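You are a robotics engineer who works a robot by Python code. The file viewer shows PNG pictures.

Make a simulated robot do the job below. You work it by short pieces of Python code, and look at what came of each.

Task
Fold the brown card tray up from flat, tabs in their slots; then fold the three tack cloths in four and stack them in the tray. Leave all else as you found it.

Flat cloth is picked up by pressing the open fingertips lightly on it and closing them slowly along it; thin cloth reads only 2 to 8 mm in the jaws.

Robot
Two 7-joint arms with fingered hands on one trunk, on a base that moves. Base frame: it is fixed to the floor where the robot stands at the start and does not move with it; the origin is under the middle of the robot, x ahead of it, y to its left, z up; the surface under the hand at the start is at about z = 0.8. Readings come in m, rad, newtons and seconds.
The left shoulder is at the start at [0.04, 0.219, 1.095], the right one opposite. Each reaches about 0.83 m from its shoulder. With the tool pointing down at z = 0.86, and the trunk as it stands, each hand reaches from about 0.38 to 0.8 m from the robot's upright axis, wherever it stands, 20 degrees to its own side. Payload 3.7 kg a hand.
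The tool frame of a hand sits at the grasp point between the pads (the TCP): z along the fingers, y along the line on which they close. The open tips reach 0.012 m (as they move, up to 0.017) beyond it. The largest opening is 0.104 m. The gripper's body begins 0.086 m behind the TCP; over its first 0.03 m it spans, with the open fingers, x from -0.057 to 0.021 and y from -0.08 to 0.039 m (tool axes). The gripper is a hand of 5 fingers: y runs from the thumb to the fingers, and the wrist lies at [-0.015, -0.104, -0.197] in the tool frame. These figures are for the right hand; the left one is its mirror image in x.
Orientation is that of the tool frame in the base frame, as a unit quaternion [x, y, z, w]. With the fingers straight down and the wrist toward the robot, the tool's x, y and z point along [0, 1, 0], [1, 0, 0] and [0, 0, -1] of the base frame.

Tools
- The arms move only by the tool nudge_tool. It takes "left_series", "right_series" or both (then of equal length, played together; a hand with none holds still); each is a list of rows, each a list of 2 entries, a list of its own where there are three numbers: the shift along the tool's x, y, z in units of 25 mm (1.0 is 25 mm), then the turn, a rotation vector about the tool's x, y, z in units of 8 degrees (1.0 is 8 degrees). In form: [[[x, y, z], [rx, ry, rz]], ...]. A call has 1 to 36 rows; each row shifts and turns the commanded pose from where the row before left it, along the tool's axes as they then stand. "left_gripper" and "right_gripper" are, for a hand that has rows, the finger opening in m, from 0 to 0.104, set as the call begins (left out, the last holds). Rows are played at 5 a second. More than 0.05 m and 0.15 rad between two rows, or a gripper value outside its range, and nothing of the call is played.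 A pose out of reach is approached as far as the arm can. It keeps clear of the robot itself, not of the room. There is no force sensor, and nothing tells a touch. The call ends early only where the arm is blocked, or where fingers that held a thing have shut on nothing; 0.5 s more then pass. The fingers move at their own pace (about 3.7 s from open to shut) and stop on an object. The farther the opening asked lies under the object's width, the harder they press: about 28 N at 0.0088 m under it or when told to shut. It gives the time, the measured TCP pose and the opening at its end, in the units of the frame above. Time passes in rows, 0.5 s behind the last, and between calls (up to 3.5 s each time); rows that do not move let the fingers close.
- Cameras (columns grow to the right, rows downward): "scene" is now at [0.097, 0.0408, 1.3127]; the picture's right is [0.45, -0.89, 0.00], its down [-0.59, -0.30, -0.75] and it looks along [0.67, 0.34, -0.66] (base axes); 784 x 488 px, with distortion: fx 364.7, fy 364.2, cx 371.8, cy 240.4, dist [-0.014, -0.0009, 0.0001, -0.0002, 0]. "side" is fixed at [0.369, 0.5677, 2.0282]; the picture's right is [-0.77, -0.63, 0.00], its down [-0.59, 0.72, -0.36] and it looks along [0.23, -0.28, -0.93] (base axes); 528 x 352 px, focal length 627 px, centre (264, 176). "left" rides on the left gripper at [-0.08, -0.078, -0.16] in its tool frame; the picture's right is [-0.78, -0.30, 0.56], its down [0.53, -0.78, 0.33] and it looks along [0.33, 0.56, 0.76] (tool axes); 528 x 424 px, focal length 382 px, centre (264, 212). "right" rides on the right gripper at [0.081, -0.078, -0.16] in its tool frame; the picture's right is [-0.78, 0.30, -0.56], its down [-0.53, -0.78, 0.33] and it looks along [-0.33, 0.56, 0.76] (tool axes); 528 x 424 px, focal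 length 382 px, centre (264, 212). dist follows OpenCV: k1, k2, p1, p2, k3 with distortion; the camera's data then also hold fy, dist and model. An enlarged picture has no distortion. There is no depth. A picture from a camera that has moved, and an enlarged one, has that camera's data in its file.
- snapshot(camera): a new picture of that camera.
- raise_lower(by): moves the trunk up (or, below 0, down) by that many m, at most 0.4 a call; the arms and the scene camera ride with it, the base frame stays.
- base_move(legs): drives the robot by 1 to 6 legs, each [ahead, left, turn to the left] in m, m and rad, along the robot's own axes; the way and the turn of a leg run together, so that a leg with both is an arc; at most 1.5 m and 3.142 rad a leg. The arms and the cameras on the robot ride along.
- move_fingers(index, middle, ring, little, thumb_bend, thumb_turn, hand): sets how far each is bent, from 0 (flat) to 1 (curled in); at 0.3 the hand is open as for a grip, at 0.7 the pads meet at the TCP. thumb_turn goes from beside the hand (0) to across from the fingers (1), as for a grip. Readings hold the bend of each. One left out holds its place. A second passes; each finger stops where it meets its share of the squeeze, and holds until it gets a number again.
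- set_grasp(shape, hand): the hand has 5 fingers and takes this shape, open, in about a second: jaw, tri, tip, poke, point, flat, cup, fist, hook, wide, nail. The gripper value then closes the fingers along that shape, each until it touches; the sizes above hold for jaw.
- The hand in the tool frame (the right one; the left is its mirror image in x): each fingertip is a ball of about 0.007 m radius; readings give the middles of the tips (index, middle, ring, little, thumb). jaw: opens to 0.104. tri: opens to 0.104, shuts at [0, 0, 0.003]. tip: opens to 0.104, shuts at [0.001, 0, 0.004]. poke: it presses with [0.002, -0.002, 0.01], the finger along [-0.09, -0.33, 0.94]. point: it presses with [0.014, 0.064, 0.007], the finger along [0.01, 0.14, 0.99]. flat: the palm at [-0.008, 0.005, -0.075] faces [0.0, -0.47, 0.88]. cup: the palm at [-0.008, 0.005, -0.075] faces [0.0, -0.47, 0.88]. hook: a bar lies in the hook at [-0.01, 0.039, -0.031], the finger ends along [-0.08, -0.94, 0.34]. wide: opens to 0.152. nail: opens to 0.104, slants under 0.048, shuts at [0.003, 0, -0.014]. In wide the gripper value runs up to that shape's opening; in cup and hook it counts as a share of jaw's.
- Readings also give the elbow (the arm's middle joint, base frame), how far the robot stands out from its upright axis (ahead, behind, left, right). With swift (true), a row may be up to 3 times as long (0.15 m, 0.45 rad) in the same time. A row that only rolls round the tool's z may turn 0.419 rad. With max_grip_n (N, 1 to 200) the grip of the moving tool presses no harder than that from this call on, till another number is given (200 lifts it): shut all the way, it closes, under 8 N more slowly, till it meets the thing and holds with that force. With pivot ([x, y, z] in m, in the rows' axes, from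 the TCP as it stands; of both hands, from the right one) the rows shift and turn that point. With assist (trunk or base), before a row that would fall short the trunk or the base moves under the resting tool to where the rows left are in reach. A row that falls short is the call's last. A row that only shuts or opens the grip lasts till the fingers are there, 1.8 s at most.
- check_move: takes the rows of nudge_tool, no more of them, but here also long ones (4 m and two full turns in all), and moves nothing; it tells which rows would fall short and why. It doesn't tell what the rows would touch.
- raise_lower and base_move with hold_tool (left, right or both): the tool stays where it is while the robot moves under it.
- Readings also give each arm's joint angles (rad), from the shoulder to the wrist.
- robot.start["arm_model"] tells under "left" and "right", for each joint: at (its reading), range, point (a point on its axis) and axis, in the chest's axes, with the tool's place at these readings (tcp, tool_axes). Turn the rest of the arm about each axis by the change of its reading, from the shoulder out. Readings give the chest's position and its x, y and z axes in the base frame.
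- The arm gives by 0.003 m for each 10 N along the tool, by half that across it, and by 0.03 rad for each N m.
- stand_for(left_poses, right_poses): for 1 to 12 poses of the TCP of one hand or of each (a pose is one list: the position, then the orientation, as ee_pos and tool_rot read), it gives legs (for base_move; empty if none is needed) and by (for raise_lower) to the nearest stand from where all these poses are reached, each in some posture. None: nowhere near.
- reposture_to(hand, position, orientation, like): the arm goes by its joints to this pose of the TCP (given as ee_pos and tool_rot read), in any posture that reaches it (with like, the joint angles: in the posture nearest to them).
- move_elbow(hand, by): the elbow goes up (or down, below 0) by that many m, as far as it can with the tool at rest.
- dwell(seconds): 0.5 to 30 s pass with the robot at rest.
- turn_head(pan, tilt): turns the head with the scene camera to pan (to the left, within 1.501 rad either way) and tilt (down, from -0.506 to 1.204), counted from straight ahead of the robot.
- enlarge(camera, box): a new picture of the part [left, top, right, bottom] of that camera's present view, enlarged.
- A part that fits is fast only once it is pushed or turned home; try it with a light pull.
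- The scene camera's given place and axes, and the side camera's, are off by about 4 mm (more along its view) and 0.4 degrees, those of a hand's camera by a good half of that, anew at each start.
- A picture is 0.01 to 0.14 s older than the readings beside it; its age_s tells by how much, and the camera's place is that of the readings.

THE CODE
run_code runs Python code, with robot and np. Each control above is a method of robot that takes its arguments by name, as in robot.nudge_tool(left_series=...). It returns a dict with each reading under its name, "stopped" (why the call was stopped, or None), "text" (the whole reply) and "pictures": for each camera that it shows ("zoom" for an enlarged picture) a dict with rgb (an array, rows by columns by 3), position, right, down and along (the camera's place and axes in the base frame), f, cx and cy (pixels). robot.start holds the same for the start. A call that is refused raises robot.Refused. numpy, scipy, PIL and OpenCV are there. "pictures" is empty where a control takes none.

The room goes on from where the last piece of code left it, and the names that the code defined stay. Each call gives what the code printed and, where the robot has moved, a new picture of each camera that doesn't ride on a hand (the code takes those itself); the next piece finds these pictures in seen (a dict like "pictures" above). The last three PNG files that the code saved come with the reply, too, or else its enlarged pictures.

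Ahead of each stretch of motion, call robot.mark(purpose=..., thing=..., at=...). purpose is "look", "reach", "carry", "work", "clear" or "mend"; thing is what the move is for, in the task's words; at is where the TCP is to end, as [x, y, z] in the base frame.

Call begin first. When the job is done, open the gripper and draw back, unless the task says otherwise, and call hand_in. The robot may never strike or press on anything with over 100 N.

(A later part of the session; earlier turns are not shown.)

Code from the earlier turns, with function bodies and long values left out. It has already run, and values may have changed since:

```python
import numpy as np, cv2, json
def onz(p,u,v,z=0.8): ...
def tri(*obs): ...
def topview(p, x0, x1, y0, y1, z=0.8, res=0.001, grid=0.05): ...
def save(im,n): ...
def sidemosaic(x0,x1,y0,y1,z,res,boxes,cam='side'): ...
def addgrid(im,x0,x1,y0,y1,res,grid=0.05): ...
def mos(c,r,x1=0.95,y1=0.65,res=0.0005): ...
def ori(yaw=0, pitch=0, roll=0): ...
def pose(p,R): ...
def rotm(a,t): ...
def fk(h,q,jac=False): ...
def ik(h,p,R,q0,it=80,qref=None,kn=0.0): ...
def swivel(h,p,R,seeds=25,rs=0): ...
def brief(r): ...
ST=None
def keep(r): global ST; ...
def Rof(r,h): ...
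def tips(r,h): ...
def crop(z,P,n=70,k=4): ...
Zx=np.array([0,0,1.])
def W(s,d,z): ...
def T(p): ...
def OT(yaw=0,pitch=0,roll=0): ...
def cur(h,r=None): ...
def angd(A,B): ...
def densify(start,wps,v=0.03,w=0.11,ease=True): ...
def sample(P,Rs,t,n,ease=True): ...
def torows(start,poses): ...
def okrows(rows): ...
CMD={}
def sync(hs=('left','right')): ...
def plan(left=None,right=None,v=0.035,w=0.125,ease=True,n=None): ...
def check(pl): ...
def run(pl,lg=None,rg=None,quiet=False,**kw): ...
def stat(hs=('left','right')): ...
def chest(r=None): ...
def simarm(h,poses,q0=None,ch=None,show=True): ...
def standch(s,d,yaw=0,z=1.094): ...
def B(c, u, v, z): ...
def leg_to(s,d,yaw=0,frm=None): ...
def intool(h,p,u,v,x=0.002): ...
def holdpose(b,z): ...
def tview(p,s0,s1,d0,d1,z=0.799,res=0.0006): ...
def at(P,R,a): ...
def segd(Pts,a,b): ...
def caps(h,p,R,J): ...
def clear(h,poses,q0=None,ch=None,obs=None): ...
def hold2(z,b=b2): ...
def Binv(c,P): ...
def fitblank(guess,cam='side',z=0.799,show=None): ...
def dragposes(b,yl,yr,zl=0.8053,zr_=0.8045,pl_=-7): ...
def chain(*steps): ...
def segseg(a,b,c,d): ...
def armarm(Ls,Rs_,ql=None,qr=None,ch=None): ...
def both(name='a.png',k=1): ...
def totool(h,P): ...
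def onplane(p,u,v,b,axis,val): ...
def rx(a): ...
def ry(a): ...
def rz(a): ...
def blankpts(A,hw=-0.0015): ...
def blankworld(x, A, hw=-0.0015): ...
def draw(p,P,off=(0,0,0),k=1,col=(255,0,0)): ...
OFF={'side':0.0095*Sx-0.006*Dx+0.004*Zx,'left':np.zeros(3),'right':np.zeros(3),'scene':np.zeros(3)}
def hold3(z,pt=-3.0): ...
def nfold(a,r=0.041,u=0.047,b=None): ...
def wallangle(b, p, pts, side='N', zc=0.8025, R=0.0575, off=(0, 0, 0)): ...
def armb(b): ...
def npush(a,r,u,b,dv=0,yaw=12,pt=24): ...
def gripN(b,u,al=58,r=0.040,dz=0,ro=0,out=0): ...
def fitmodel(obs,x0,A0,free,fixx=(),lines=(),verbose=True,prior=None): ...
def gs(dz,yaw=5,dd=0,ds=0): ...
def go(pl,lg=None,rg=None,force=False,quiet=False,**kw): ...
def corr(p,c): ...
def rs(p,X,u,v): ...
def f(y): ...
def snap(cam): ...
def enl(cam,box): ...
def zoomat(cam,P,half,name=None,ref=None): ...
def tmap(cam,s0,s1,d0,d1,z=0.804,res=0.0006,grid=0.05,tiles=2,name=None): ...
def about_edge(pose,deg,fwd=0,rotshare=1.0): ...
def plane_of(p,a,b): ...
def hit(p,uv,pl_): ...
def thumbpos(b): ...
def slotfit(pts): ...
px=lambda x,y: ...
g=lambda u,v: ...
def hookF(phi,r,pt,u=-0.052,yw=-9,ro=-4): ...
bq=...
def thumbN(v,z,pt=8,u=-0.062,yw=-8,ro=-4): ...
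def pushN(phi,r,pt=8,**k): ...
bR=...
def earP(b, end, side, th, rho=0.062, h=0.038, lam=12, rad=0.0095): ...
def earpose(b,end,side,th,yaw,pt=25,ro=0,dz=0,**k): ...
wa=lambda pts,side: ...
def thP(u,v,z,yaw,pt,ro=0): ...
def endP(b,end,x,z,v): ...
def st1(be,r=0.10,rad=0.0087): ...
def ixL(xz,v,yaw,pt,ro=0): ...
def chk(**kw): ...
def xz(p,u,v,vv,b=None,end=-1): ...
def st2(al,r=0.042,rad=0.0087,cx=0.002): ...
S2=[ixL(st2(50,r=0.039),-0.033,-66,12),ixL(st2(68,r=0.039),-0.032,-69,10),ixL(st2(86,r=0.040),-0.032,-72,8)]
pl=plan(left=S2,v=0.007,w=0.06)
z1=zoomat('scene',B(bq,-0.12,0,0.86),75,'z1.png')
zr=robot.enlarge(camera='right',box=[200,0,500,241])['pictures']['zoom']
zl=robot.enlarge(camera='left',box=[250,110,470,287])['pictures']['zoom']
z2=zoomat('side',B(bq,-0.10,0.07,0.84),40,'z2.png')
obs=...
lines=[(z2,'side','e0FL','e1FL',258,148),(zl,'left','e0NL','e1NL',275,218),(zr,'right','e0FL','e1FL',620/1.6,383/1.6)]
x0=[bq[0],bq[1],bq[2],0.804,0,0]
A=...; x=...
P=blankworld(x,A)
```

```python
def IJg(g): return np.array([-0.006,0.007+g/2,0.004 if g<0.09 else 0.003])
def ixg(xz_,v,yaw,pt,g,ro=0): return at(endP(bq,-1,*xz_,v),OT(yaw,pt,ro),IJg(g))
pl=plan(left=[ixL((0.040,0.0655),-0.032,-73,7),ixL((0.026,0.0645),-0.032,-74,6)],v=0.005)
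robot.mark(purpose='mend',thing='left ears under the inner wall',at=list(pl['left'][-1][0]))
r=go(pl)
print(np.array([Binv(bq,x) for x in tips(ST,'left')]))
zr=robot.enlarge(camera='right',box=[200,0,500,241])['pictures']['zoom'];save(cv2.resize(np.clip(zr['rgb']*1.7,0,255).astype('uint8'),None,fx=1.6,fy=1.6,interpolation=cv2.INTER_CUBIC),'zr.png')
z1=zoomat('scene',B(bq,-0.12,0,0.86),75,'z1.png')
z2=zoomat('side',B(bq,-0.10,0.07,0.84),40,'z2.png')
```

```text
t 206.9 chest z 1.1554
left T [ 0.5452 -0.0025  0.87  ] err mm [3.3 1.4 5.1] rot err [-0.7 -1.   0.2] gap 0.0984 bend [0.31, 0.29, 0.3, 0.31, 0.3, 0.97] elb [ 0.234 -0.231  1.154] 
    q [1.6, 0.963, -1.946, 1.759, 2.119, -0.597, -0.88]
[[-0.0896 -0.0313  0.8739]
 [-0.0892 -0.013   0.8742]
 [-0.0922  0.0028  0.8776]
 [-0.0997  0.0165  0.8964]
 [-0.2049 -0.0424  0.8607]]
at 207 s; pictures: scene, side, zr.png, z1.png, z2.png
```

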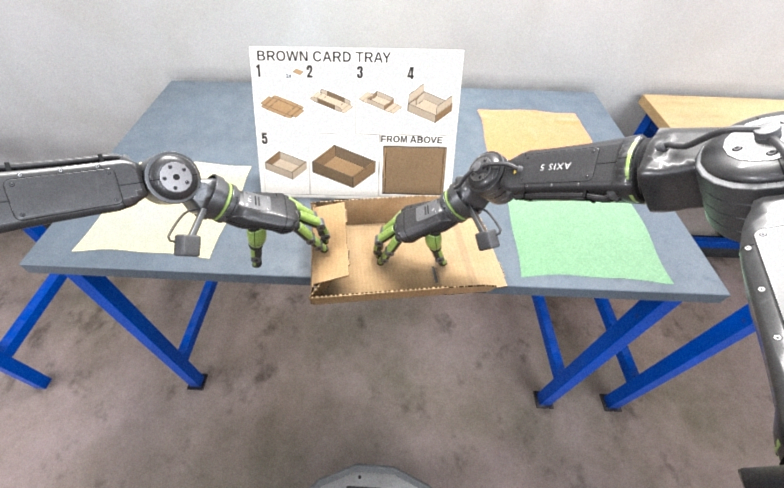

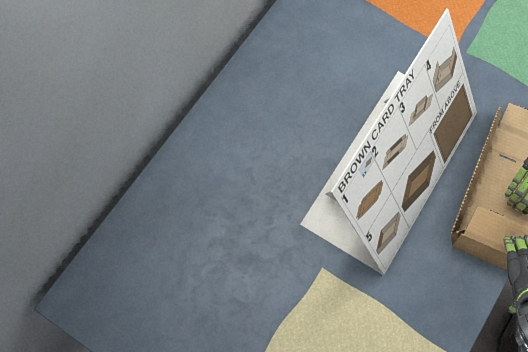

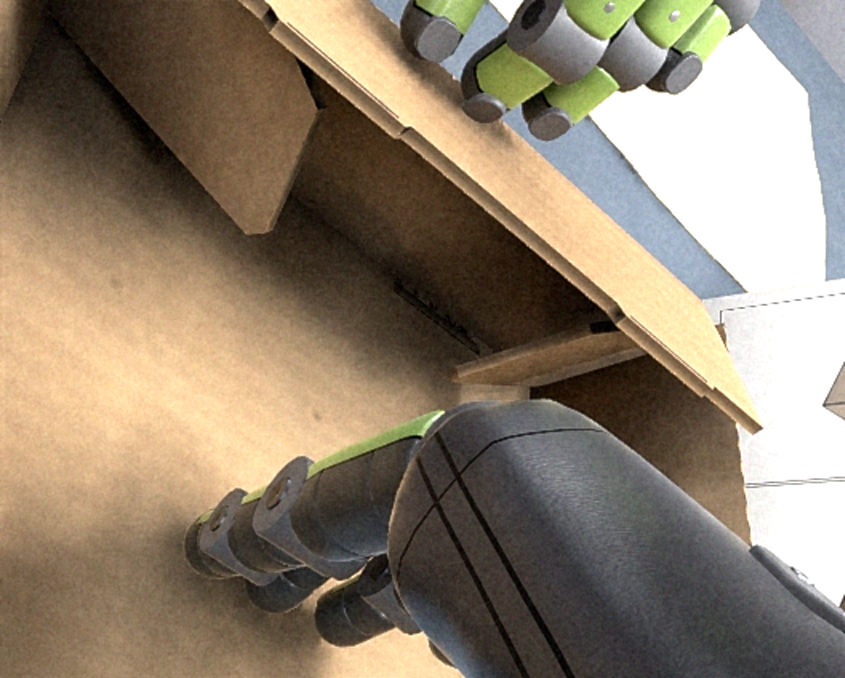

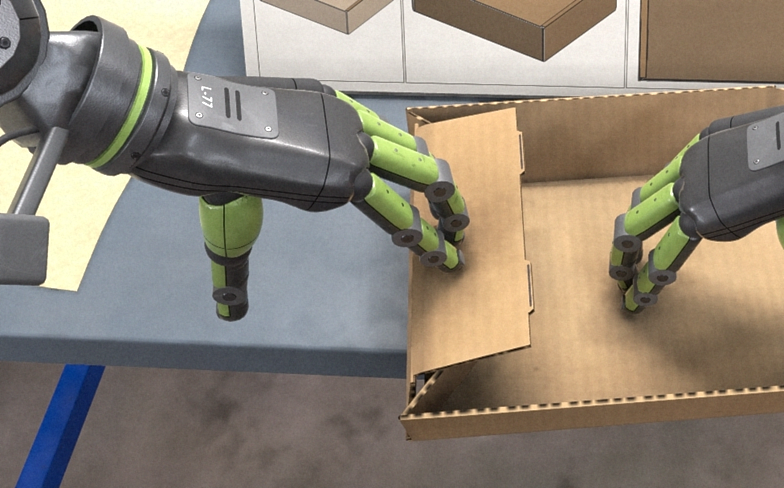

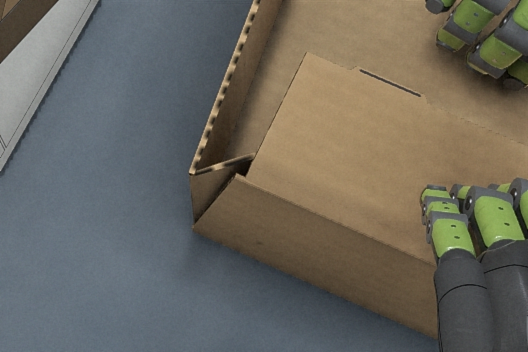

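```python
pl=plan(left=[(*ixL((0.0245,0.0580),-0.032,-75,6),0.003),ixL((0.013,0.0570),-0.032,-75,6)],v=0.004)
robot.mark(purpose='work',thing='left inner wall of the card tray',at=list(pl['left'][-1][0]))
r=go(pl)
def look3():
    global zr,z1,z2
    print(np.array([Binv(bq,x) for x in tips(ST,'left')])+[0.1183,0,-0.8035])
    zr=robot.enlarge(camera='right',box=[200,0,500,241])['pictures']['zoom'];save(cv2.resize(np.clip(zr['rgb']*1.7,0,255).astype('uint8'),None,fx=1.6,fy=1.6,interpolation=cv2.INTER_CUBIC),'zr.png')
    z1=zoomat('scene',B(bq,-0.12,0,0.86),75,'z1.png')
    z2=zoomat('side',B(bq,-0.10,0.07,0.84),40,'z2.png')
look3()
```

```text
t 208.8 chest z 1.1555
left T [ 0.5327 -0.0026  0.8662] err mm [3.9 2.1 8.8] rot err [-1.5 -1.2  0.1] gap 0.103 bend [0.31, 0.29, 0.3, 0.31, 0.3, 0.97] elb [ 0.229 -0.237  1.146] 
    q [1.555, 0.991, -1.902, 1.731, 2.166, -0.635, -0.977]
[[ 0.0163 -0.0309  0.0674]
 [ 0.0185 -0.0129  0.0665]
 [ 0.0143  0.0033  0.0711]
 [ 0.0069  0.0171  0.0898]
 [-0.099  -0.0396  0.0526]]
at 209 s; pictures: scene, side, zr.png, z1.png, z2.png
```

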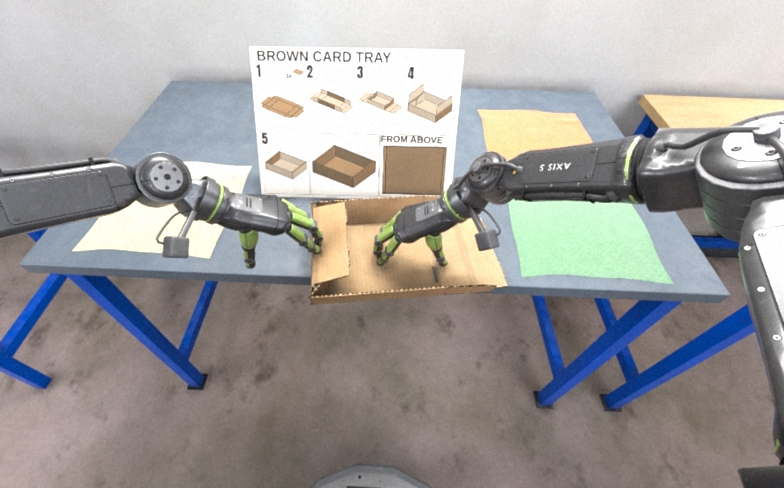

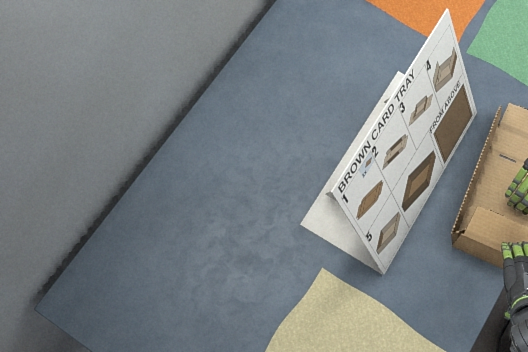

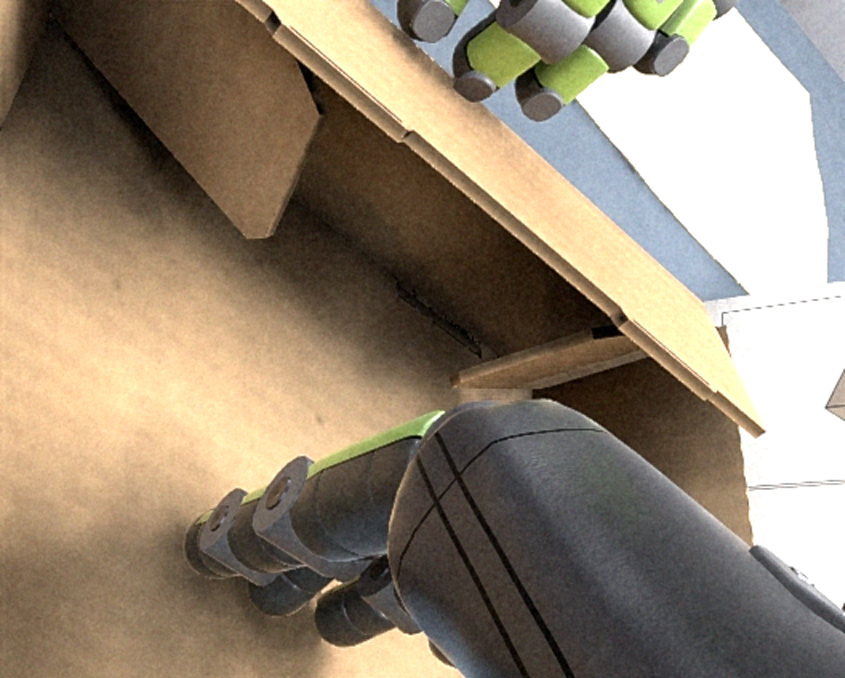

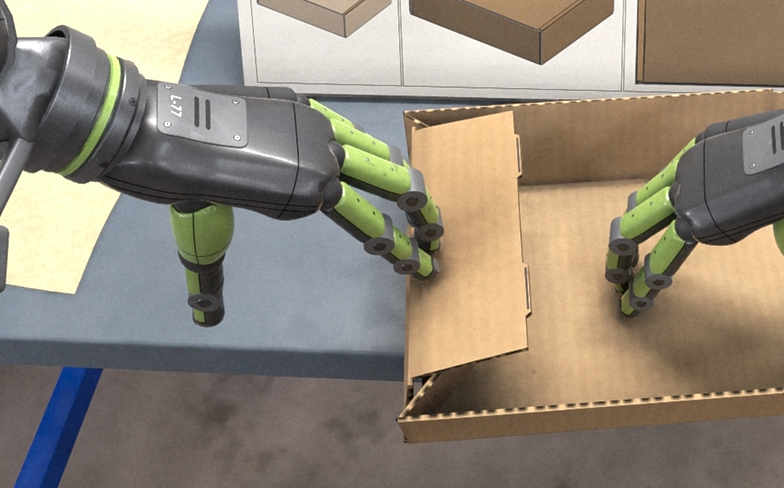

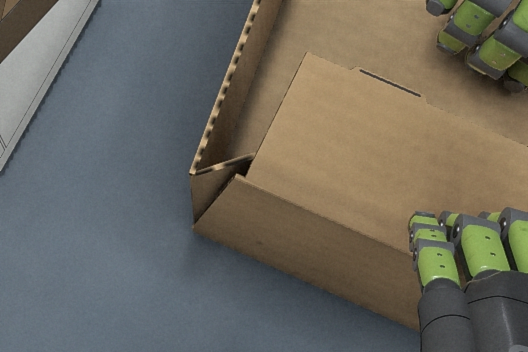

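```python
pl=plan(left=[(*ixL((0.013,0.075),-0.032,-74,8),0.008),ixL((0.010,0.104),-0.032,-73,10)],v=0.009)
robot.mark(purpose='mend',thing='left end wall wedged between the ears',at=list(pl['left'][-1][0]))
r=go(pl)
look3()
```

```text
t 210.8 chest z 1.1548
left T [ 0.5259 -0.0067  0.9008] err mm [-0.7  0.2  0.4] rot err [-0.1  0.   0. ] gap 0.1038 bend [0.29, 0.3, 0.3, 0.31, 0.3, 0.97] elb [ 0.216 -0.255  1.159] 
    q [1.627, 1.058, -1.897, 1.792, 2.192, -0.658, -0.934]
[[ 0.012  -0.0327  0.1058]
 [ 0.0074 -0.0152  0.1032]
 [ 0.0054  0.0021  0.1078]
 [-0.0033  0.0157  0.126 ]
 [-0.1056 -0.0448  0.0849]]
at 211 s; pictures: scene, side, zr.png, z1.png, z2.png
```

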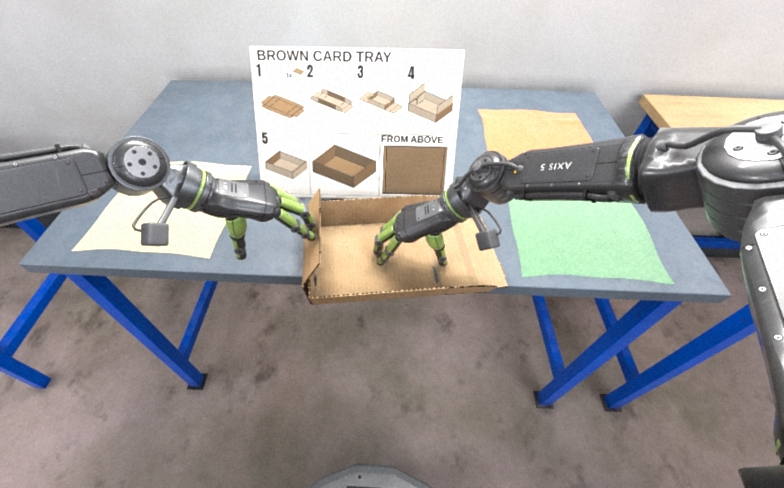

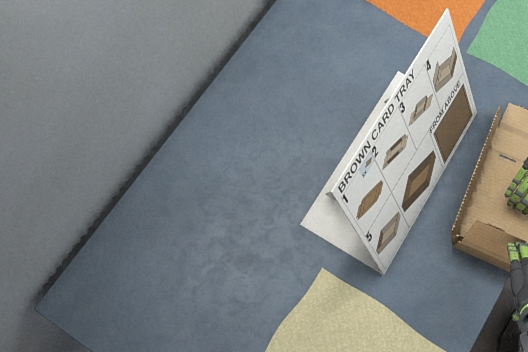

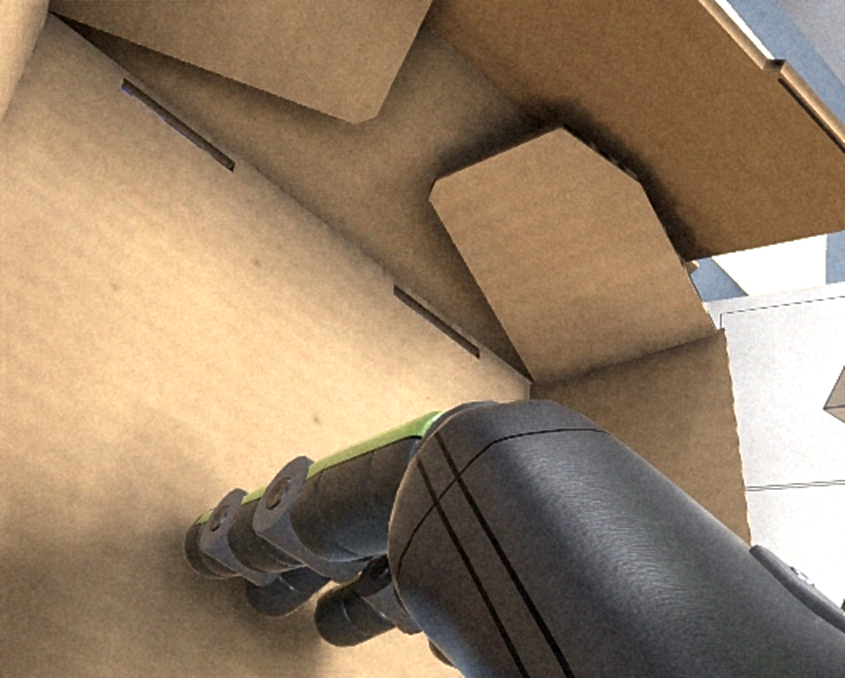

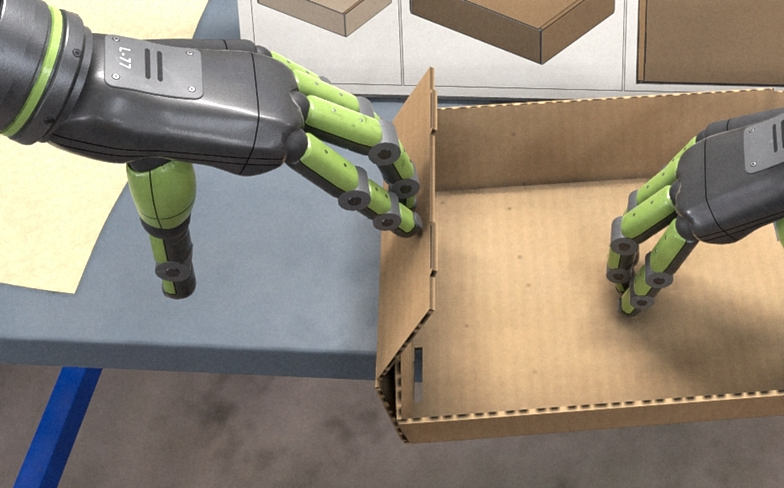

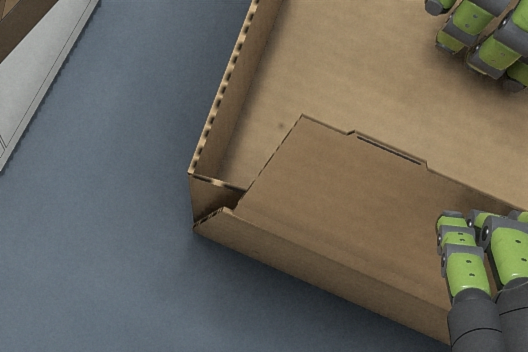

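```python
obs=[(zr,'right','e2FL',561/1.6,127/1.6),(zr,'right','e1FL',643/1.6,183/1.6),(zr,'right','e3FL',434/1.6,181/1.6),(zr,'right','e3NL',376/1.6,117/1.6),(zr,'right','wFL',724/1.6,330/1.6),
 (z2,'side','wFL',191,173),(z2,'side','oFL',224,207),(z2,'side','iFL',302,115),(z1,'scene','iNL',433,310),(z1,'scene','iFL',432,68),(z1,'scene','wNL',400,421),(z1,'scene','oNL',378,386)]
x,A=fitmodel(obs,x0,dict(N=70,F=70,NL=90,FL=90,L1=78,L2=50,L3=0),['N','F','NL','FL','L1','L2','L3'],fixx=(0,1,2,3,4,5))
P=blankworld(x,A)
for k in ('e1NL','e2NL','e1FL','e2FL','oNL','sNL','iNL'):
    w=Binv(bq,P[k]);print(k,np.round([0.1183+w[0],w[1],w[2]-0.8025],4))
zl=robot.enlarge(camera='left',box=[220,130,470,331])['pictures']['zoom'];save(zl['rgb'],'zl.png')
```

```text
pose [0.6862 0.0511 7.84   0.804  0.     0.    ] {'N': 69.3, 'F': 69.2, 'NL': 93.5, 'FL': 95.6, 'L1': 79.3, 'L2': 25.6, 'L3': 20.6} max res mm 4.0
e1NL [ 0.0054 -0.0511  0.0728]
e2NL [ 0.0068 -0.0236  0.0678]
e1FL [0.0078 0.0515 0.0729]
e2FL [0.0102 0.024  0.0678]
oNL [-0.0096 -0.0925  0.0587]
sNL [-0.0075 -0.089   0.0658]
iNL [ 0.024  -0.0865  0.1099]
at 211 s; pictures: zl.png
```

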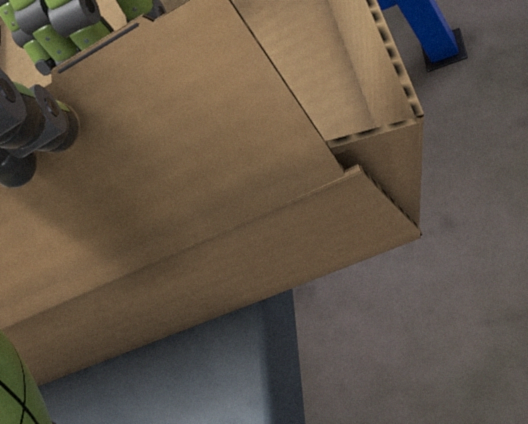

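```python
def onin(be,al,r,rad=0.0087):
    b=np.radians(be);a=np.radians(al)
    return (-0.0595*np.cos(b)+r*np.sin(a)-rad*np.cos(a),0.0595*np.sin(b)+r*np.cos(a)+rad*np.sin(a))
rows=[];n=13
for i in range(1,n+1):
    f=i/n;f2=f*f*(3-2*f)*0.35+f*0.65
    al=35+(101-35)*f2;be=79-3*min(1,2*f);g=max(0.048,0.103-0.0056*i)
    x_,z_=onin(be,al,0.0505);z_-=0.001*f
    rows.append(ixg((x_,z_),-0.031,-73-3*f,10-5*f,g))
pl={'left':rows};print(okrows(torows(CMD['left'],rows)));armarm(rows,[CMD['right']])
robot.mark(purpose='work',thing='left inner wall of the card tray',at=list(rows[-1][0]))
r=go(pl,lg=0.048)
look3()
```

```text
True
arm-arm [(('fing', 'fing'), (0.048, 12)), (('fing', 'palm'), (0.066, 12)), (('palm', 'fing'), (0.095, 12)), (('palm', 'palm'), (0.105, 12))]
t 213.9 chest z 1.1563
left T [0.5773 0.0081 0.8752] err mm [-0.7  0.6 14.8] rot err [-1.4 -0.9  0.1] gap 0.0469 bend [0.56, 0.53, 0.52, 0.52, 0.51, 1.0] elb [ 0.258 -0.203  1.157] 
    q [1.602, 0.848, -1.934, 1.698, 2.124, -0.607, -0.848]
[[ 0.031  -0.0311  0.0714]
 [ 0.0335 -0.0132  0.0717]
 [ 0.0336  0.0037  0.0757]
 [ 0.0325  0.0177  0.0872]
 [-0.027  -0.0311  0.0647]]
at 215 s; pictures: scene, side, zr.png, z1.png, z2.png
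```

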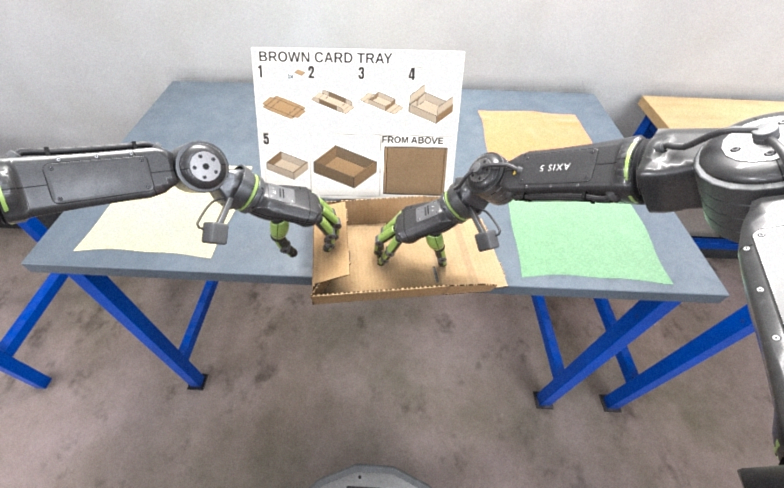

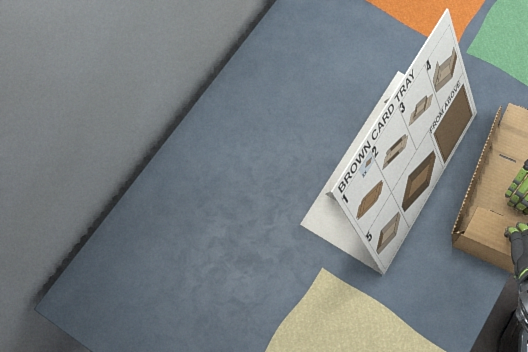

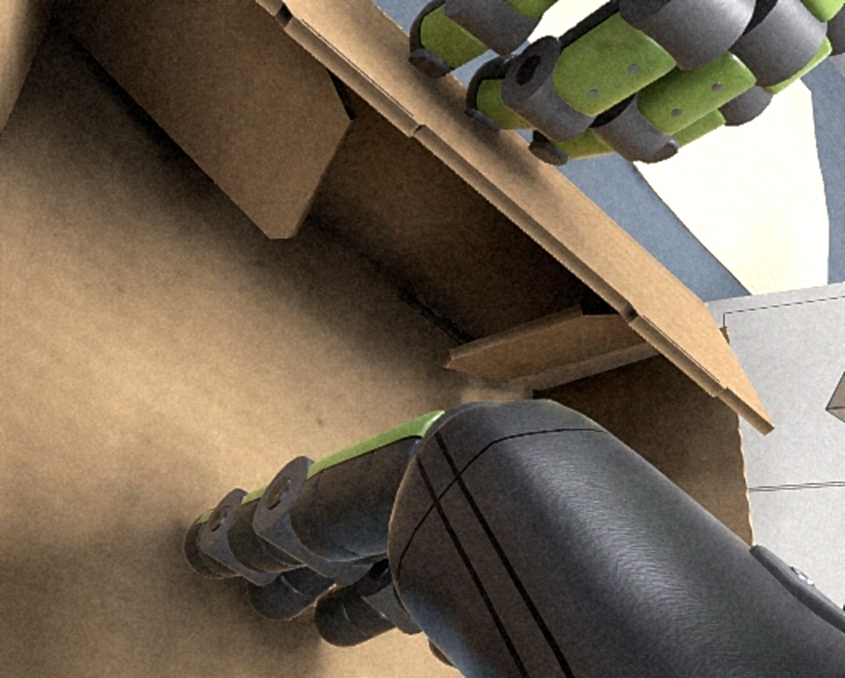

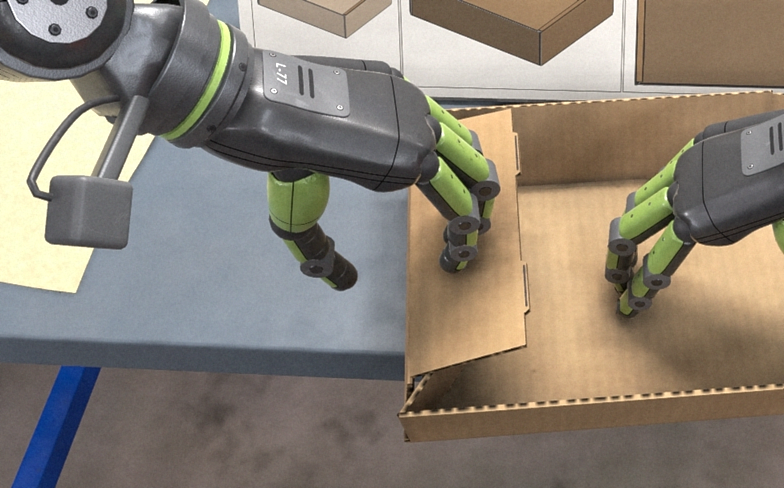

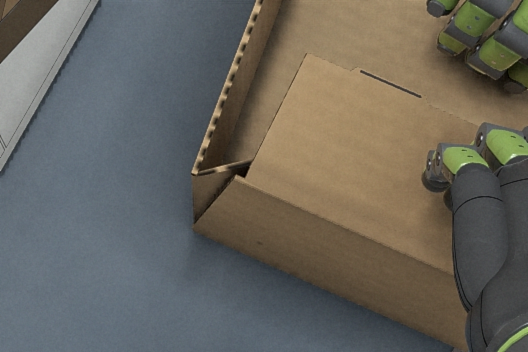

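```python
IR=np.array([0.006,0.058,0.003]);TR=np.array([0,-0.06,0.002])
def ixR(u,v,z,yaw,pt): return at(B(bR,u,v,z),OT(yaw,pt),IR)
Rw=[(*ixR(0.016,-0.018,0.826,86,-10),0.012),ixR(0.022,-0.018,0.846,62,-16),ixR(0.030,-0.022,0.843,34,-16),(*ixR(0.032,-0.022,0.812,33,-16),0.012),(*ixR(0.032,-0.022,0.7995,33,-16),0.005)]
pL,RL=CMD['left']
Lup=(pL+Zx*0.008,RL)
pl=chain(dict(left=[Lup],n=3),dict(right=Rw,v=0.025,w=0.12))
print(len(pl['left']));clear('right',pl['right']);simarm('right',pl['right']);armarm(pl['left'],pl['right'])
for p_,R_ in pl['right']: print(np.round(Binv(bR,p_+R_@TR),3),np.round(Binv(bR,p_+R_@IR),3))
print(chk(left=pl['left'],right=pl['right']))
```

```text
20
right board clearance {'upper': 0.455, 'fore': 0.195, 'wrist': 0.174, 'palm': 0.139, 'fing': 0.117, 'cam': 0.237} lowest elbow 1.17 max err 0.2021 limit margin 0.02
right 0 err 0.0000 q [ 1.66  0.34 -2.31  1.26 -0.42  0.63  1.75] elb [ 1.01 -0.13  1.17] wr [0.86 0.06 1.  ] reach 0.517
right 4 err 0.0000 q [ 1.74  0.29 -2.38  1.3  -0.43  0.61  1.87] elb [ 1.   -0.13  1.2 ] wr [0.85 0.05 1.03] reach 0.510
right 9 err 0.0001 q [ 2.01  0.16 -2.55  1.54 -0.7   0.45  2.74] elb [ 0.96 -0.14  1.28] wr [0.81 0.01 1.08] reach 0.466
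right 14 err 0.1816 q [ 2.26 -0.14 -2.55  1.81 -0.19  0.1   2.98] elb [ 0.87 -0.18  1.34] wr [ 0.71 -0.08  1.11] reach 0.408
right 19 err 0.2021 q [ 2.18 -0.16 -2.55  1.79 -0.17  0.04  2.98] elb [ 0.86 -0.17  1.32] wr [ 0.71 -0.09  1.09] reach 0.412
arm-arm [(('fing', 'fing'), (0.036, 6)), (('fing', 'palm'), (0.054, 6)), (('palm', 'fing'), (0.074, 7)), (('palm', 'palm'), (0.082, 8))]
[ 0.136 -0.03   0.803] [ 0.018 -0.021  0.8  ]
[ 0.136 -0.03   0.803] [ 0.018 -0.021  0.8  ]
[ 0.136 -0.03   0.803] [ 0.018 -0.021  0.8  ]
[ 0.135 -0.031  0.809] [ 0.017 -0.02   0.804]
[ 0.133 -0.032  0.824] [ 0.016 -0.019  0.813]
[ 0.132 -0.034  0.839] [ 0.016 -0.018  0.822]
[ 0.13  -0.039  0.851] [ 0.016 -0.016  0.829]
[ 0.127 -0.05   0.863] [ 0.018 -0.015  0.837]
[ 0.124 -0.064  0.873] [ 0.019 -0.016  0.844]
[ 0.119 -0.077  0.879] [ 0.022 -0.018  0.846]
[ 0.112 -0.089  0.879] [ 0.023 -0.019  0.846]
[ 0.104 -0.102  0.879] [ 0.024 -0.021  0.845]
[ 0.095 -0.113  0.878] [ 0.025 -0.023  0.845]
[ 0.087 -0.12   0.877] [ 0.029 -0.023  0.843]
[ 0.086 -0.121  0.87 ] [ 0.03  -0.022  0.837]
[ 0.086 -0.121  0.855] [ 0.031 -0.022  0.821]
[ 0.086 -0.122  0.844] [ 0.032 -0.022  0.81 ]
[ 0.086 -0.122  0.838] [ 0.032 -0.022  0.804]
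[ 0.086 -0.122  0.834] [ 0.032 -0.022  0.8  ]
[ 0.086 -0.122  0.833] [ 0.032 -0.022  0.799]
right hand would fall short: row 15 (row 15: joint 5, 7 at its end (1 is at the shoulder); short by 0.004 m and 0.035 rad; another posture of the arm reaches the last pose; with assist the robot looks for a place from which the rows are in reach)
at 215 s; pictures: scene, side
```

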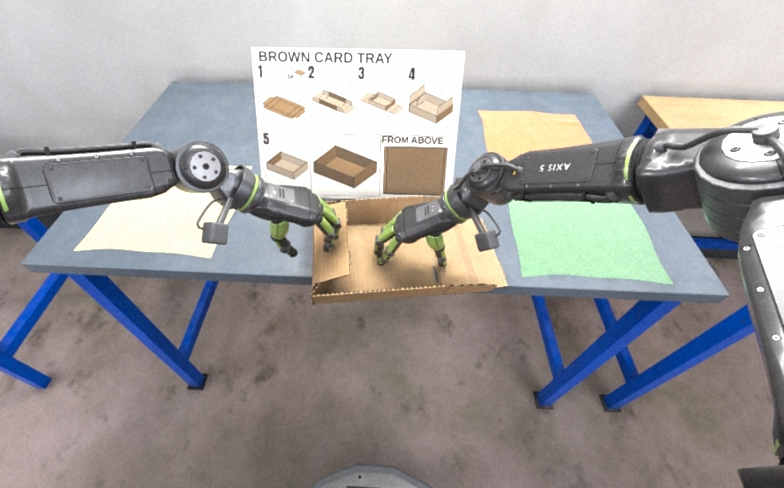

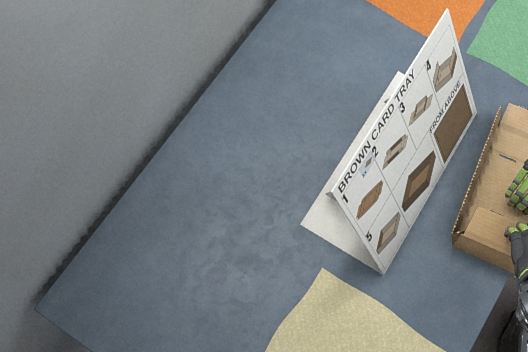

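```python
for (y1,p1,y2,p2) in ((72,10,50,8),(70,16,48,10),(75,18,55,18),(65,22,42,12)):
    z1_=0.875+0.119*np.sin(np.radians(p1))*0.6;z2_=0.875+0.119*np.sin(np.radians(p2))
    Rw=[(*ixR(0.018,-0.016,0.835,88,2),0.015),ixR(0.035,-0.005,z1_+0.01,y1,p1),ixR(0.04,-0.012,z2_,y2,p2),ixR(0.032,-0.022,0.848,34,-14),(*ixR(0.032,-0.022,0.812,33,-16),0.014),(*ixR(0.032,-0.022,0.7995,33,-16),0.005)]
    pl=plan(right=Rw,v=0.03,w=0.125);res=simarm('right',pl['right'],show=False)
    print((y1,p1,y2,p2),len(pl['right']),res[-1][0].round(2),max(r_[1] for r_ in res).round(3),chk(right=pl['right'])[:120])
    print('   ',np.array([r_[0][4:] for r_ in res[::3]]).round(1).tolist())
```

```text
(72, 10, 50, 8) 18 [ 1.95  0.13 -2.55  1.69  1.53 -0.41  0.99] 0.023 every row is in reach
    [[-0.4, 0.6, 1.8], [-0.4, 0.5, 1.8], [-0.3, 0.1, 2.1], [0.9, -0.2, 1.3], [1.6, -0.4, 0.9], [1.5, -0.4, 1.0]]
(70, 16, 48, 10) 19 [ 1.95  0.13 -2.55  1.69  1.53 -0.41  0.99] 0.007 every row is in reach
    [[-0.4, 0.6, 1.8], [-0.4, 0.5, 1.8], [-0.3, 0.2, 2.0], [0.4, -0.2, 1.7], [1.5, -0.4, 1.0], [1.6, -0.4, 1.0], [1.5, -0.4, 1.0]]
(75, 18, 55, 18) 20 [ 1.95  0.13 -2.55  1.69  1.53 -0.41  0.99] 0.015 every row is in reach
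    [[-0.4, 0.6, 1.8], [-0.4, 0.6, 1.8], [-0.3, 0.2, 1.8], [-0.0, -0.2, 2.0], [1.3, -0.3, 1.1], [1.6, -0.4, 1.0], [1.5, -0.4, 1.0]]
(65, 22, 42, 12) 20 [ 1.95  0.13 -2.55  1.69  1.53 -0.41  0.99] 0.0 every row is in reach
    [[-0.4, 0.6, 1.8], [-0.4, 0.5, 1.8], [-0.3, 0.2, 1.8], [-0.1, -0.3, 2.1], [1.1, -0.3, 1.4], [1.6, -0.4, 1.0], [1.5, -0.4, 1.0]]
at 215 s; pictures: scene, side
```

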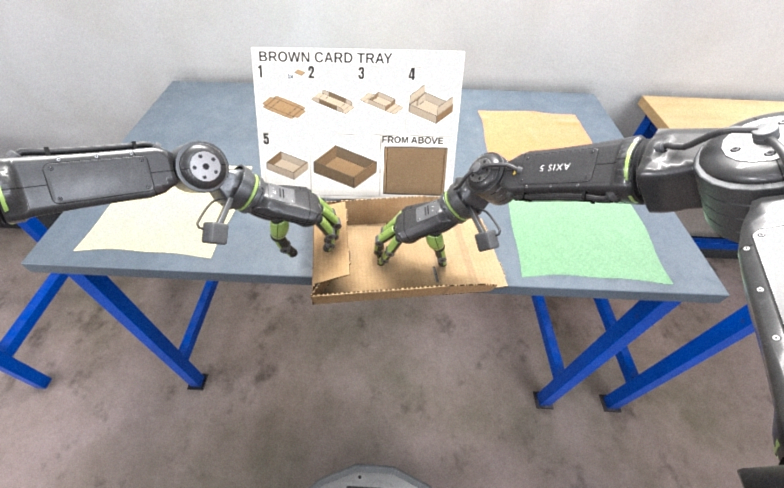

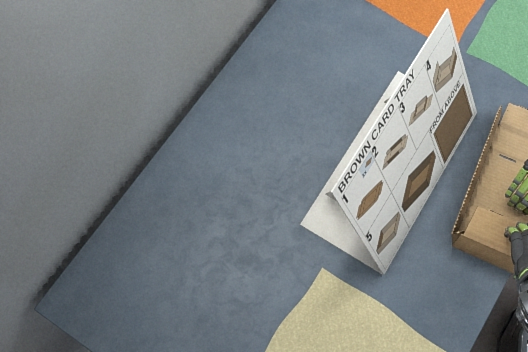

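```python
Rw=[(*ixR(0.018,-0.016,0.835,88,2),0.015),ixR(0.035,-0.005,0.907,70,16),ixR(0.04,-0.012,0.898,48,10),ixR(0.032,-0.024,0.850,34,-14),(*ixR(0.032,-0.024,0.812,33,-16),0.014),(*ixR(0.032,-0.024,0.7995,33,-16),0.005)]
Le=[(*ixg((0.024,0.080),-0.031,-75,10,0.048),0.008),ixg((0.012,0.104),-0.031,-74,20,0.048)]
pl=chain(dict(left=[Lup],n=2),dict(right=Rw,v=0.03,w=0.125),dict(left=Le,v=0.009))
print(len(pl['left']));armarm(pl['left'],pl['right'])
print(np.array([Binv(bR,p_+R_@TR) for p_,R_ in pl['right']]).round(3)[5:20])
robot.mark(purpose='mend',thing='near long wall, held upright as a stop for the end wall',at=list(Rw[-1][0]))
r=go(pl)
print(np.array([Binv(bR,x) for x in tips(ST,'right')]))
z1=zoomat('scene',B(bq,-0.03,0,0.86),95,'z1.png');ps=both('a.png')
```

```text
27
arm-arm [(('fing', 'fing'), (0.049, 0)), (('fing', 'palm'), (0.063, 18)), (('palm', 'fing'), (0.09, 14)), (('palm', 'palm'), (0.095, 15))]
[[ 0.137 -0.037  0.851]
 [ 0.139 -0.045  0.869]
 [ 0.139 -0.052  0.876]
 [ 0.135 -0.063  0.877]
 [ 0.129 -0.078  0.878]
 [ 0.122 -0.093  0.878]
 [ 0.116 -0.104  0.881]
 [ 0.107 -0.113  0.882]
 [ 0.097 -0.12   0.882]
 [ 0.089 -0.124  0.88 ]
 [ 0.087 -0.124  0.869]
 [ 0.086 -0.124  0.854]
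 [ 0.086 -0.124  0.844]
 [ 0.086 -0.124  0.837]
 [ 0.086 -0.124  0.833]]
t 220.4 chest z 1.1553
left T [0.5546 0.0025 0.9017] err mm [ 0.5 -0.7  1. ] rot err [ 0.1 -0.3 -0. ] gap 0.0473 bend [0.51, 0.52, 0.52, 0.52, 0.51, 1.0] elb [ 0.22  -0.253  1.127] 
    q [1.422, 1.045, -1.714, 1.745, 2.353, -0.606, -1.147]
right T [ 0.748  -0.0065  0.8303] err mm [-3.5  1.4 11.9] rot err [ 1.4 -1.5 -0.2] gap 0.0949 bend [0.31, 0.32, 0.3, 0.3, 0.36, 0.97] elb [ 0.991 -0.131  1.241] 
    q [1.897, 0.262, -2.388, 1.747, 1.365, -0.555, 1.042]
[[ 0.0295 -0.0223  0.8141]
 [ 0.045  -0.0165  0.8123]
 [ 0.058  -0.0054  0.8159]
 [ 0.0715  0.0031  0.8342]
 [ 0.0814 -0.1197  0.8422]]
at 221 s; pictures: scene, side, z1.png, a.png
```

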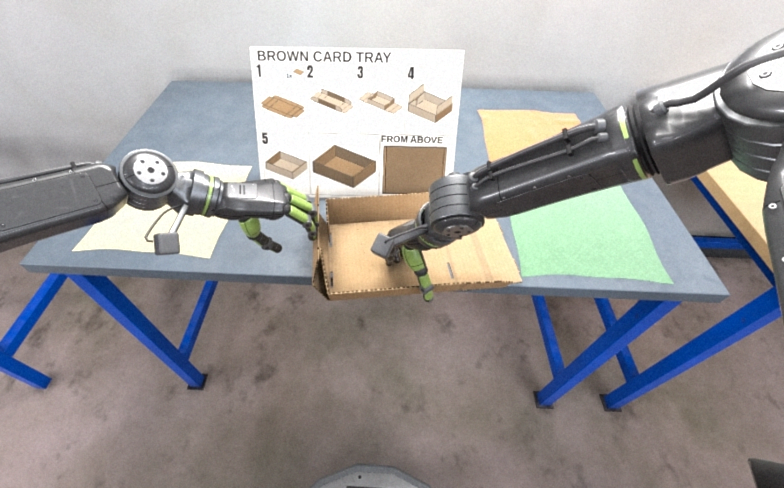

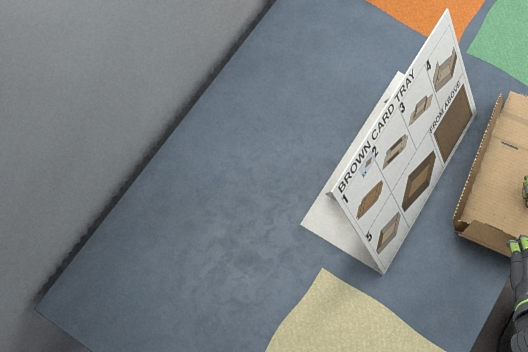

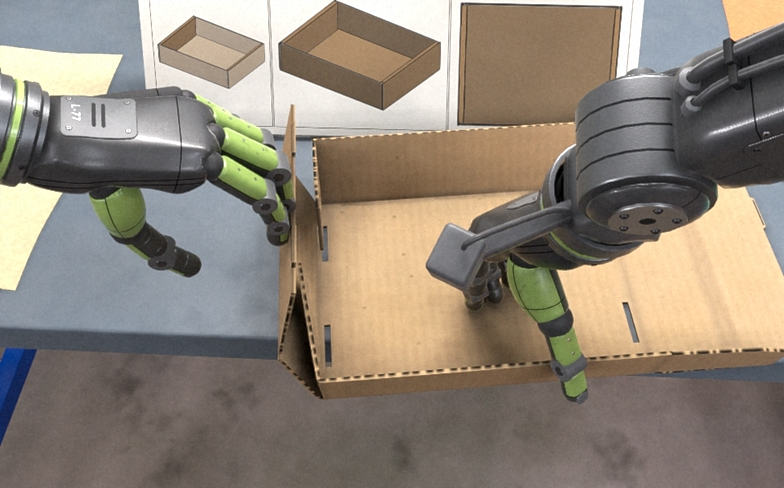

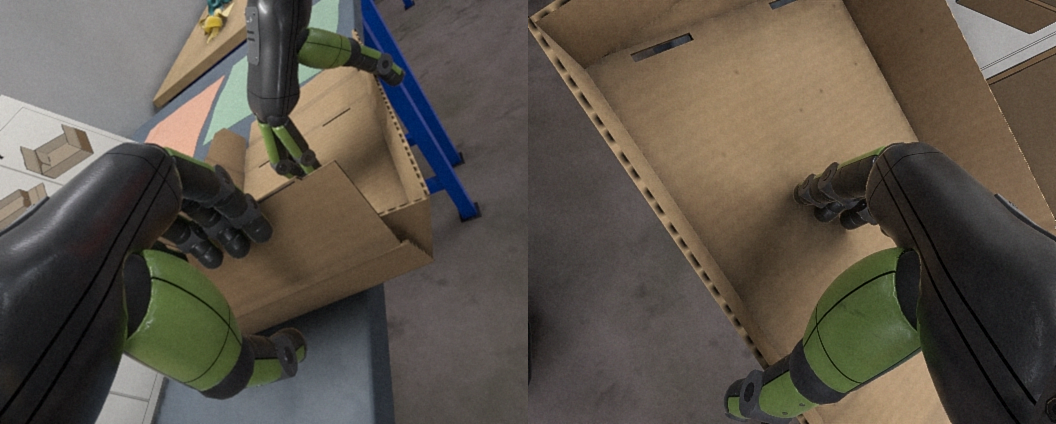

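```python
gz=lambda p,u,v,z=0.804:tuple(T(onz(p,u,v,z))[:2])
bq=slotfit({(-0.1127,0.031):gz(z1,325,261),(-0.1127,-0.031):gz(z1,327,325),(-0.1127,-0.067):gz(z1,329,366),(0.1127,-0.031):gz(z1,626,302),(0.1127,-0.067):gz(z1,636,342),(-0.1127,0.067):gz(z1,324,226)})
pr=ps['right']
bR=slotfit({(-0.1127,-0.031):gz(pr,691-528,37,0.8035),(-0.1127,-0.067):gz(pr,633-528,57,0.8035),(-0.1127,0.031):gz(pr,771-528,7,0.8035)})
print(bq,bR)
OFF['right']=B(bq,0,0,0.8)-B(bR,0,0,0.8);print(OFF['right'])
obs=[(z1,'scene','iNL',294,264),(z1,'scene','iFL',293,105),(z1,'scene','wNL',316,381),(z1,'scene','wFL',314,141),(z1,'scene','oNL',280,358),(ps['left'],'left','oNL',409,240),(ps['left'],'left','iNL',337,162),(ps['left'],'left','wNL',430,195)]
x0=[bq[0],bq[1],bq[2],0.804,0,0]
x,A=fitmodel(obs,x0,dict(N=70,F=70,NL=90,FL=90,L1=70,L2=40,L3=0),['N','F','L1','L2'],fixx=(0,1,2,3,4,5))
print(np.array([Binv(bq,x_) for x_ in tips(ST,'left')])+[0.1183,0,-0.8035])
bR=(bq[0]-0.0045,bq[1]+0.0034,bq[2]);print(np.array([Binv(bR,x_) for x_ in tips(ST,'right')]));print(ST['right_fingertips'])
```

```text
res 0.0007
res 0.0006
(np.float64(0.7156), np.float64(0.061), np.float64(8.03)) (np.float64(0.7149), np.float64(0.0626), np.float64(7.22))
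[-0.0015 -0.0009  0.    ]
pose [0.7156 0.061  8.03   0.804  0.     0.    ] {'N': 67.0, 'F': 68.5, 'NL': 90.0, 'FL': 90.0, 'L1': 68.4, 'L2': 33.2, 'L3': 0.0} max res mm 12.7
[[-0.0185 -0.0372  0.105 ]
 [-0.0204 -0.0205  0.1058]
 [-0.0229 -0.0034  0.1095]
 [-0.027   0.0102  0.1208]
 [-0.0782 -0.0393  0.0841]]
[[-0.0012 -0.0282  0.8141]
 [ 0.0144 -0.0225  0.8123]
 [ 0.0275 -0.0115  0.8159]
 [ 0.0411 -0.0031  0.8342]
 [ 0.0501 -0.1259  0.8422]]
[[0.0055, 0.0568, 0.0026], [-0.011, 0.0559, 0.0046], [-0.0275, 0.0594, 0.0], [-0.0433, 0.0569, -0.0183], [-0.0001, -0.057, 0.0019]]
at 221 s; pictures: none, as the robot has not moved
```

```python
robot.mark(purpose='work',thing='near long wall of the card tray',at=list(CMD['right'][0]))
r=keep(robot.move_fingers(thumb_bend=0.52,hand='right'));stat(['right']);print(ST['right_fingertips'])
print(np.array([Binv(bR,x_) for x_ in tips(ST,'right')]))
z1=zoomat('scene',B(bq,-0.03,0,0.86),95,'z1.png');ps=both('a.png')
```

```text
t 222.6 chest z 1.1553
right T [ 0.7472 -0.0058  0.8295] err mm [-4.4  2.  11.1] rot err [ 1.9 -2.2  0.1] gap 0.0772 bend [0.31, 0.25, 0.3, 0.3, 0.5, 0.97] elb [ 0.993 -0.13   1.241] 
    q [1.897, 0.265, -2.391, 1.754, 1.325, -0.545, 1.073]
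[[0.0055, 0.0568, 0.0026], [-0.011, 0.0683, 0.0018], [-0.0275, 0.0594, 0.0], [-0.0433, 0.0569, -0.0183], [0.0046, -0.0339, 0.0034]]
[[-0.0023 -0.0273  0.8142]
 [ 0.0079 -0.01    0.8123]
 [ 0.0263 -0.0105  0.816 ]
 [ 0.04   -0.0022  0.8344]
 [ 0.0361 -0.1071  0.8338]]
at 223 s; pictures: scene, side, z1.png, a.png
```

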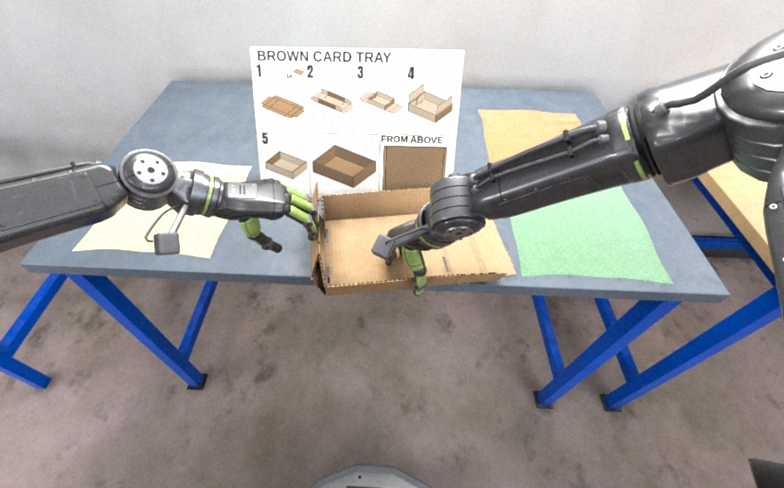

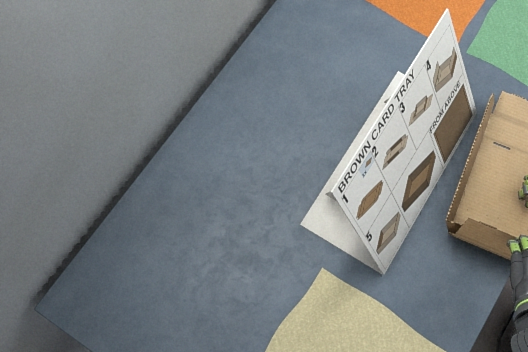

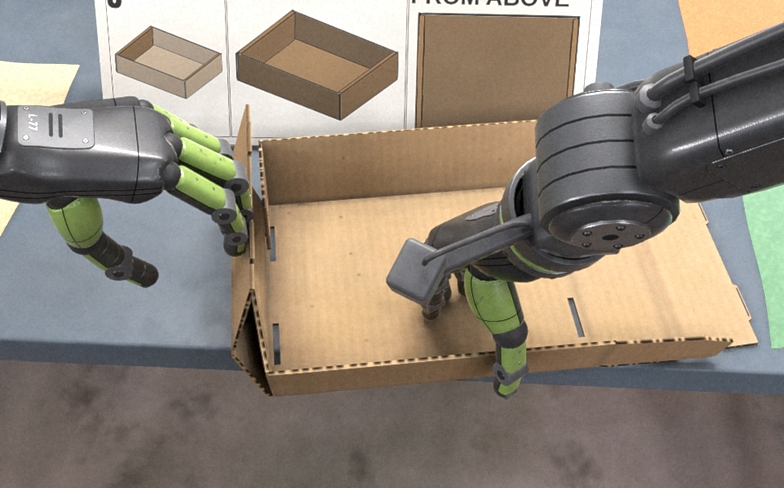

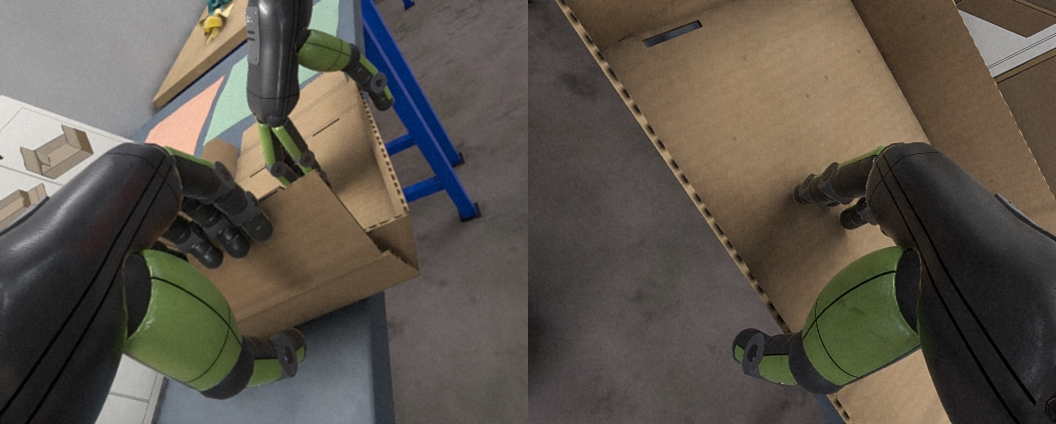

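```python
bq=slotfit({(-0.1127,0.031):gz(z1,273,261),(-0.1127,-0.031):gz(z1,276,324),(-0.1127,-0.067):gz(z1,277,364),(0.1127,-0.031):gz(z1,571,298),(0.1127,-0.067):gz(z1,581,337),(-0.1127,0.067):gz(z1,272,227)})
bR=(bq[0]-0.002,bq[1]+0.002,bq[2]);print(bq)
print('N',wallangle(bq,z1,[(300,371),(450,355),(600,342)],'N'),'F',wallangle(bq,z1,[(300,138),(450,127)],'F'))
print(np.array([Binv(bR,x_) for x_ in tips(ST,'right')]))
print(np.array([Binv(bq,x_) for x_ in tips(ST,'left')])+[0.1183,0,-0.8035])
pr=ps['right'];print([np.round(Binv(bR,onz(pr,u-528,v,0.8035)),4) for u,v in ((644,43),(700,25))], wallangle(bR,pr,[(600-528,55),(700-528,205)],'N'))
```

```text
res 0.001
(np.float64(0.7071), np.float64(0.0726), np.float64(8.81))
N [[72.2, -139.3], [73.9, -141.4], [73.6, -141.0]] F [[67.5, 27.9], [66.5, 28.9]]
[[ 0.0017 -0.0382  0.8142]
 [ 0.0121 -0.0211  0.8123]
 [ 0.0305 -0.0218  0.816 ]
 [ 0.0443 -0.0138  0.8344]
 [ 0.039  -0.1186  0.8338]]
[[-0.0119 -0.0487  0.1057]
 [-0.0142 -0.0314  0.1059]
 [-0.0166 -0.0142  0.1097]
 [-0.0205 -0.0006  0.121 ]
 [-0.0723 -0.0495  0.0843]]
[array([-0.1126, -0.0659,  0.8035]), array([-0.111 , -0.0302,  0.8035])] [[74.7, -111.4], [73.5, -109.3]]
at 223 s; pictures: none, as the robot has not moved
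```

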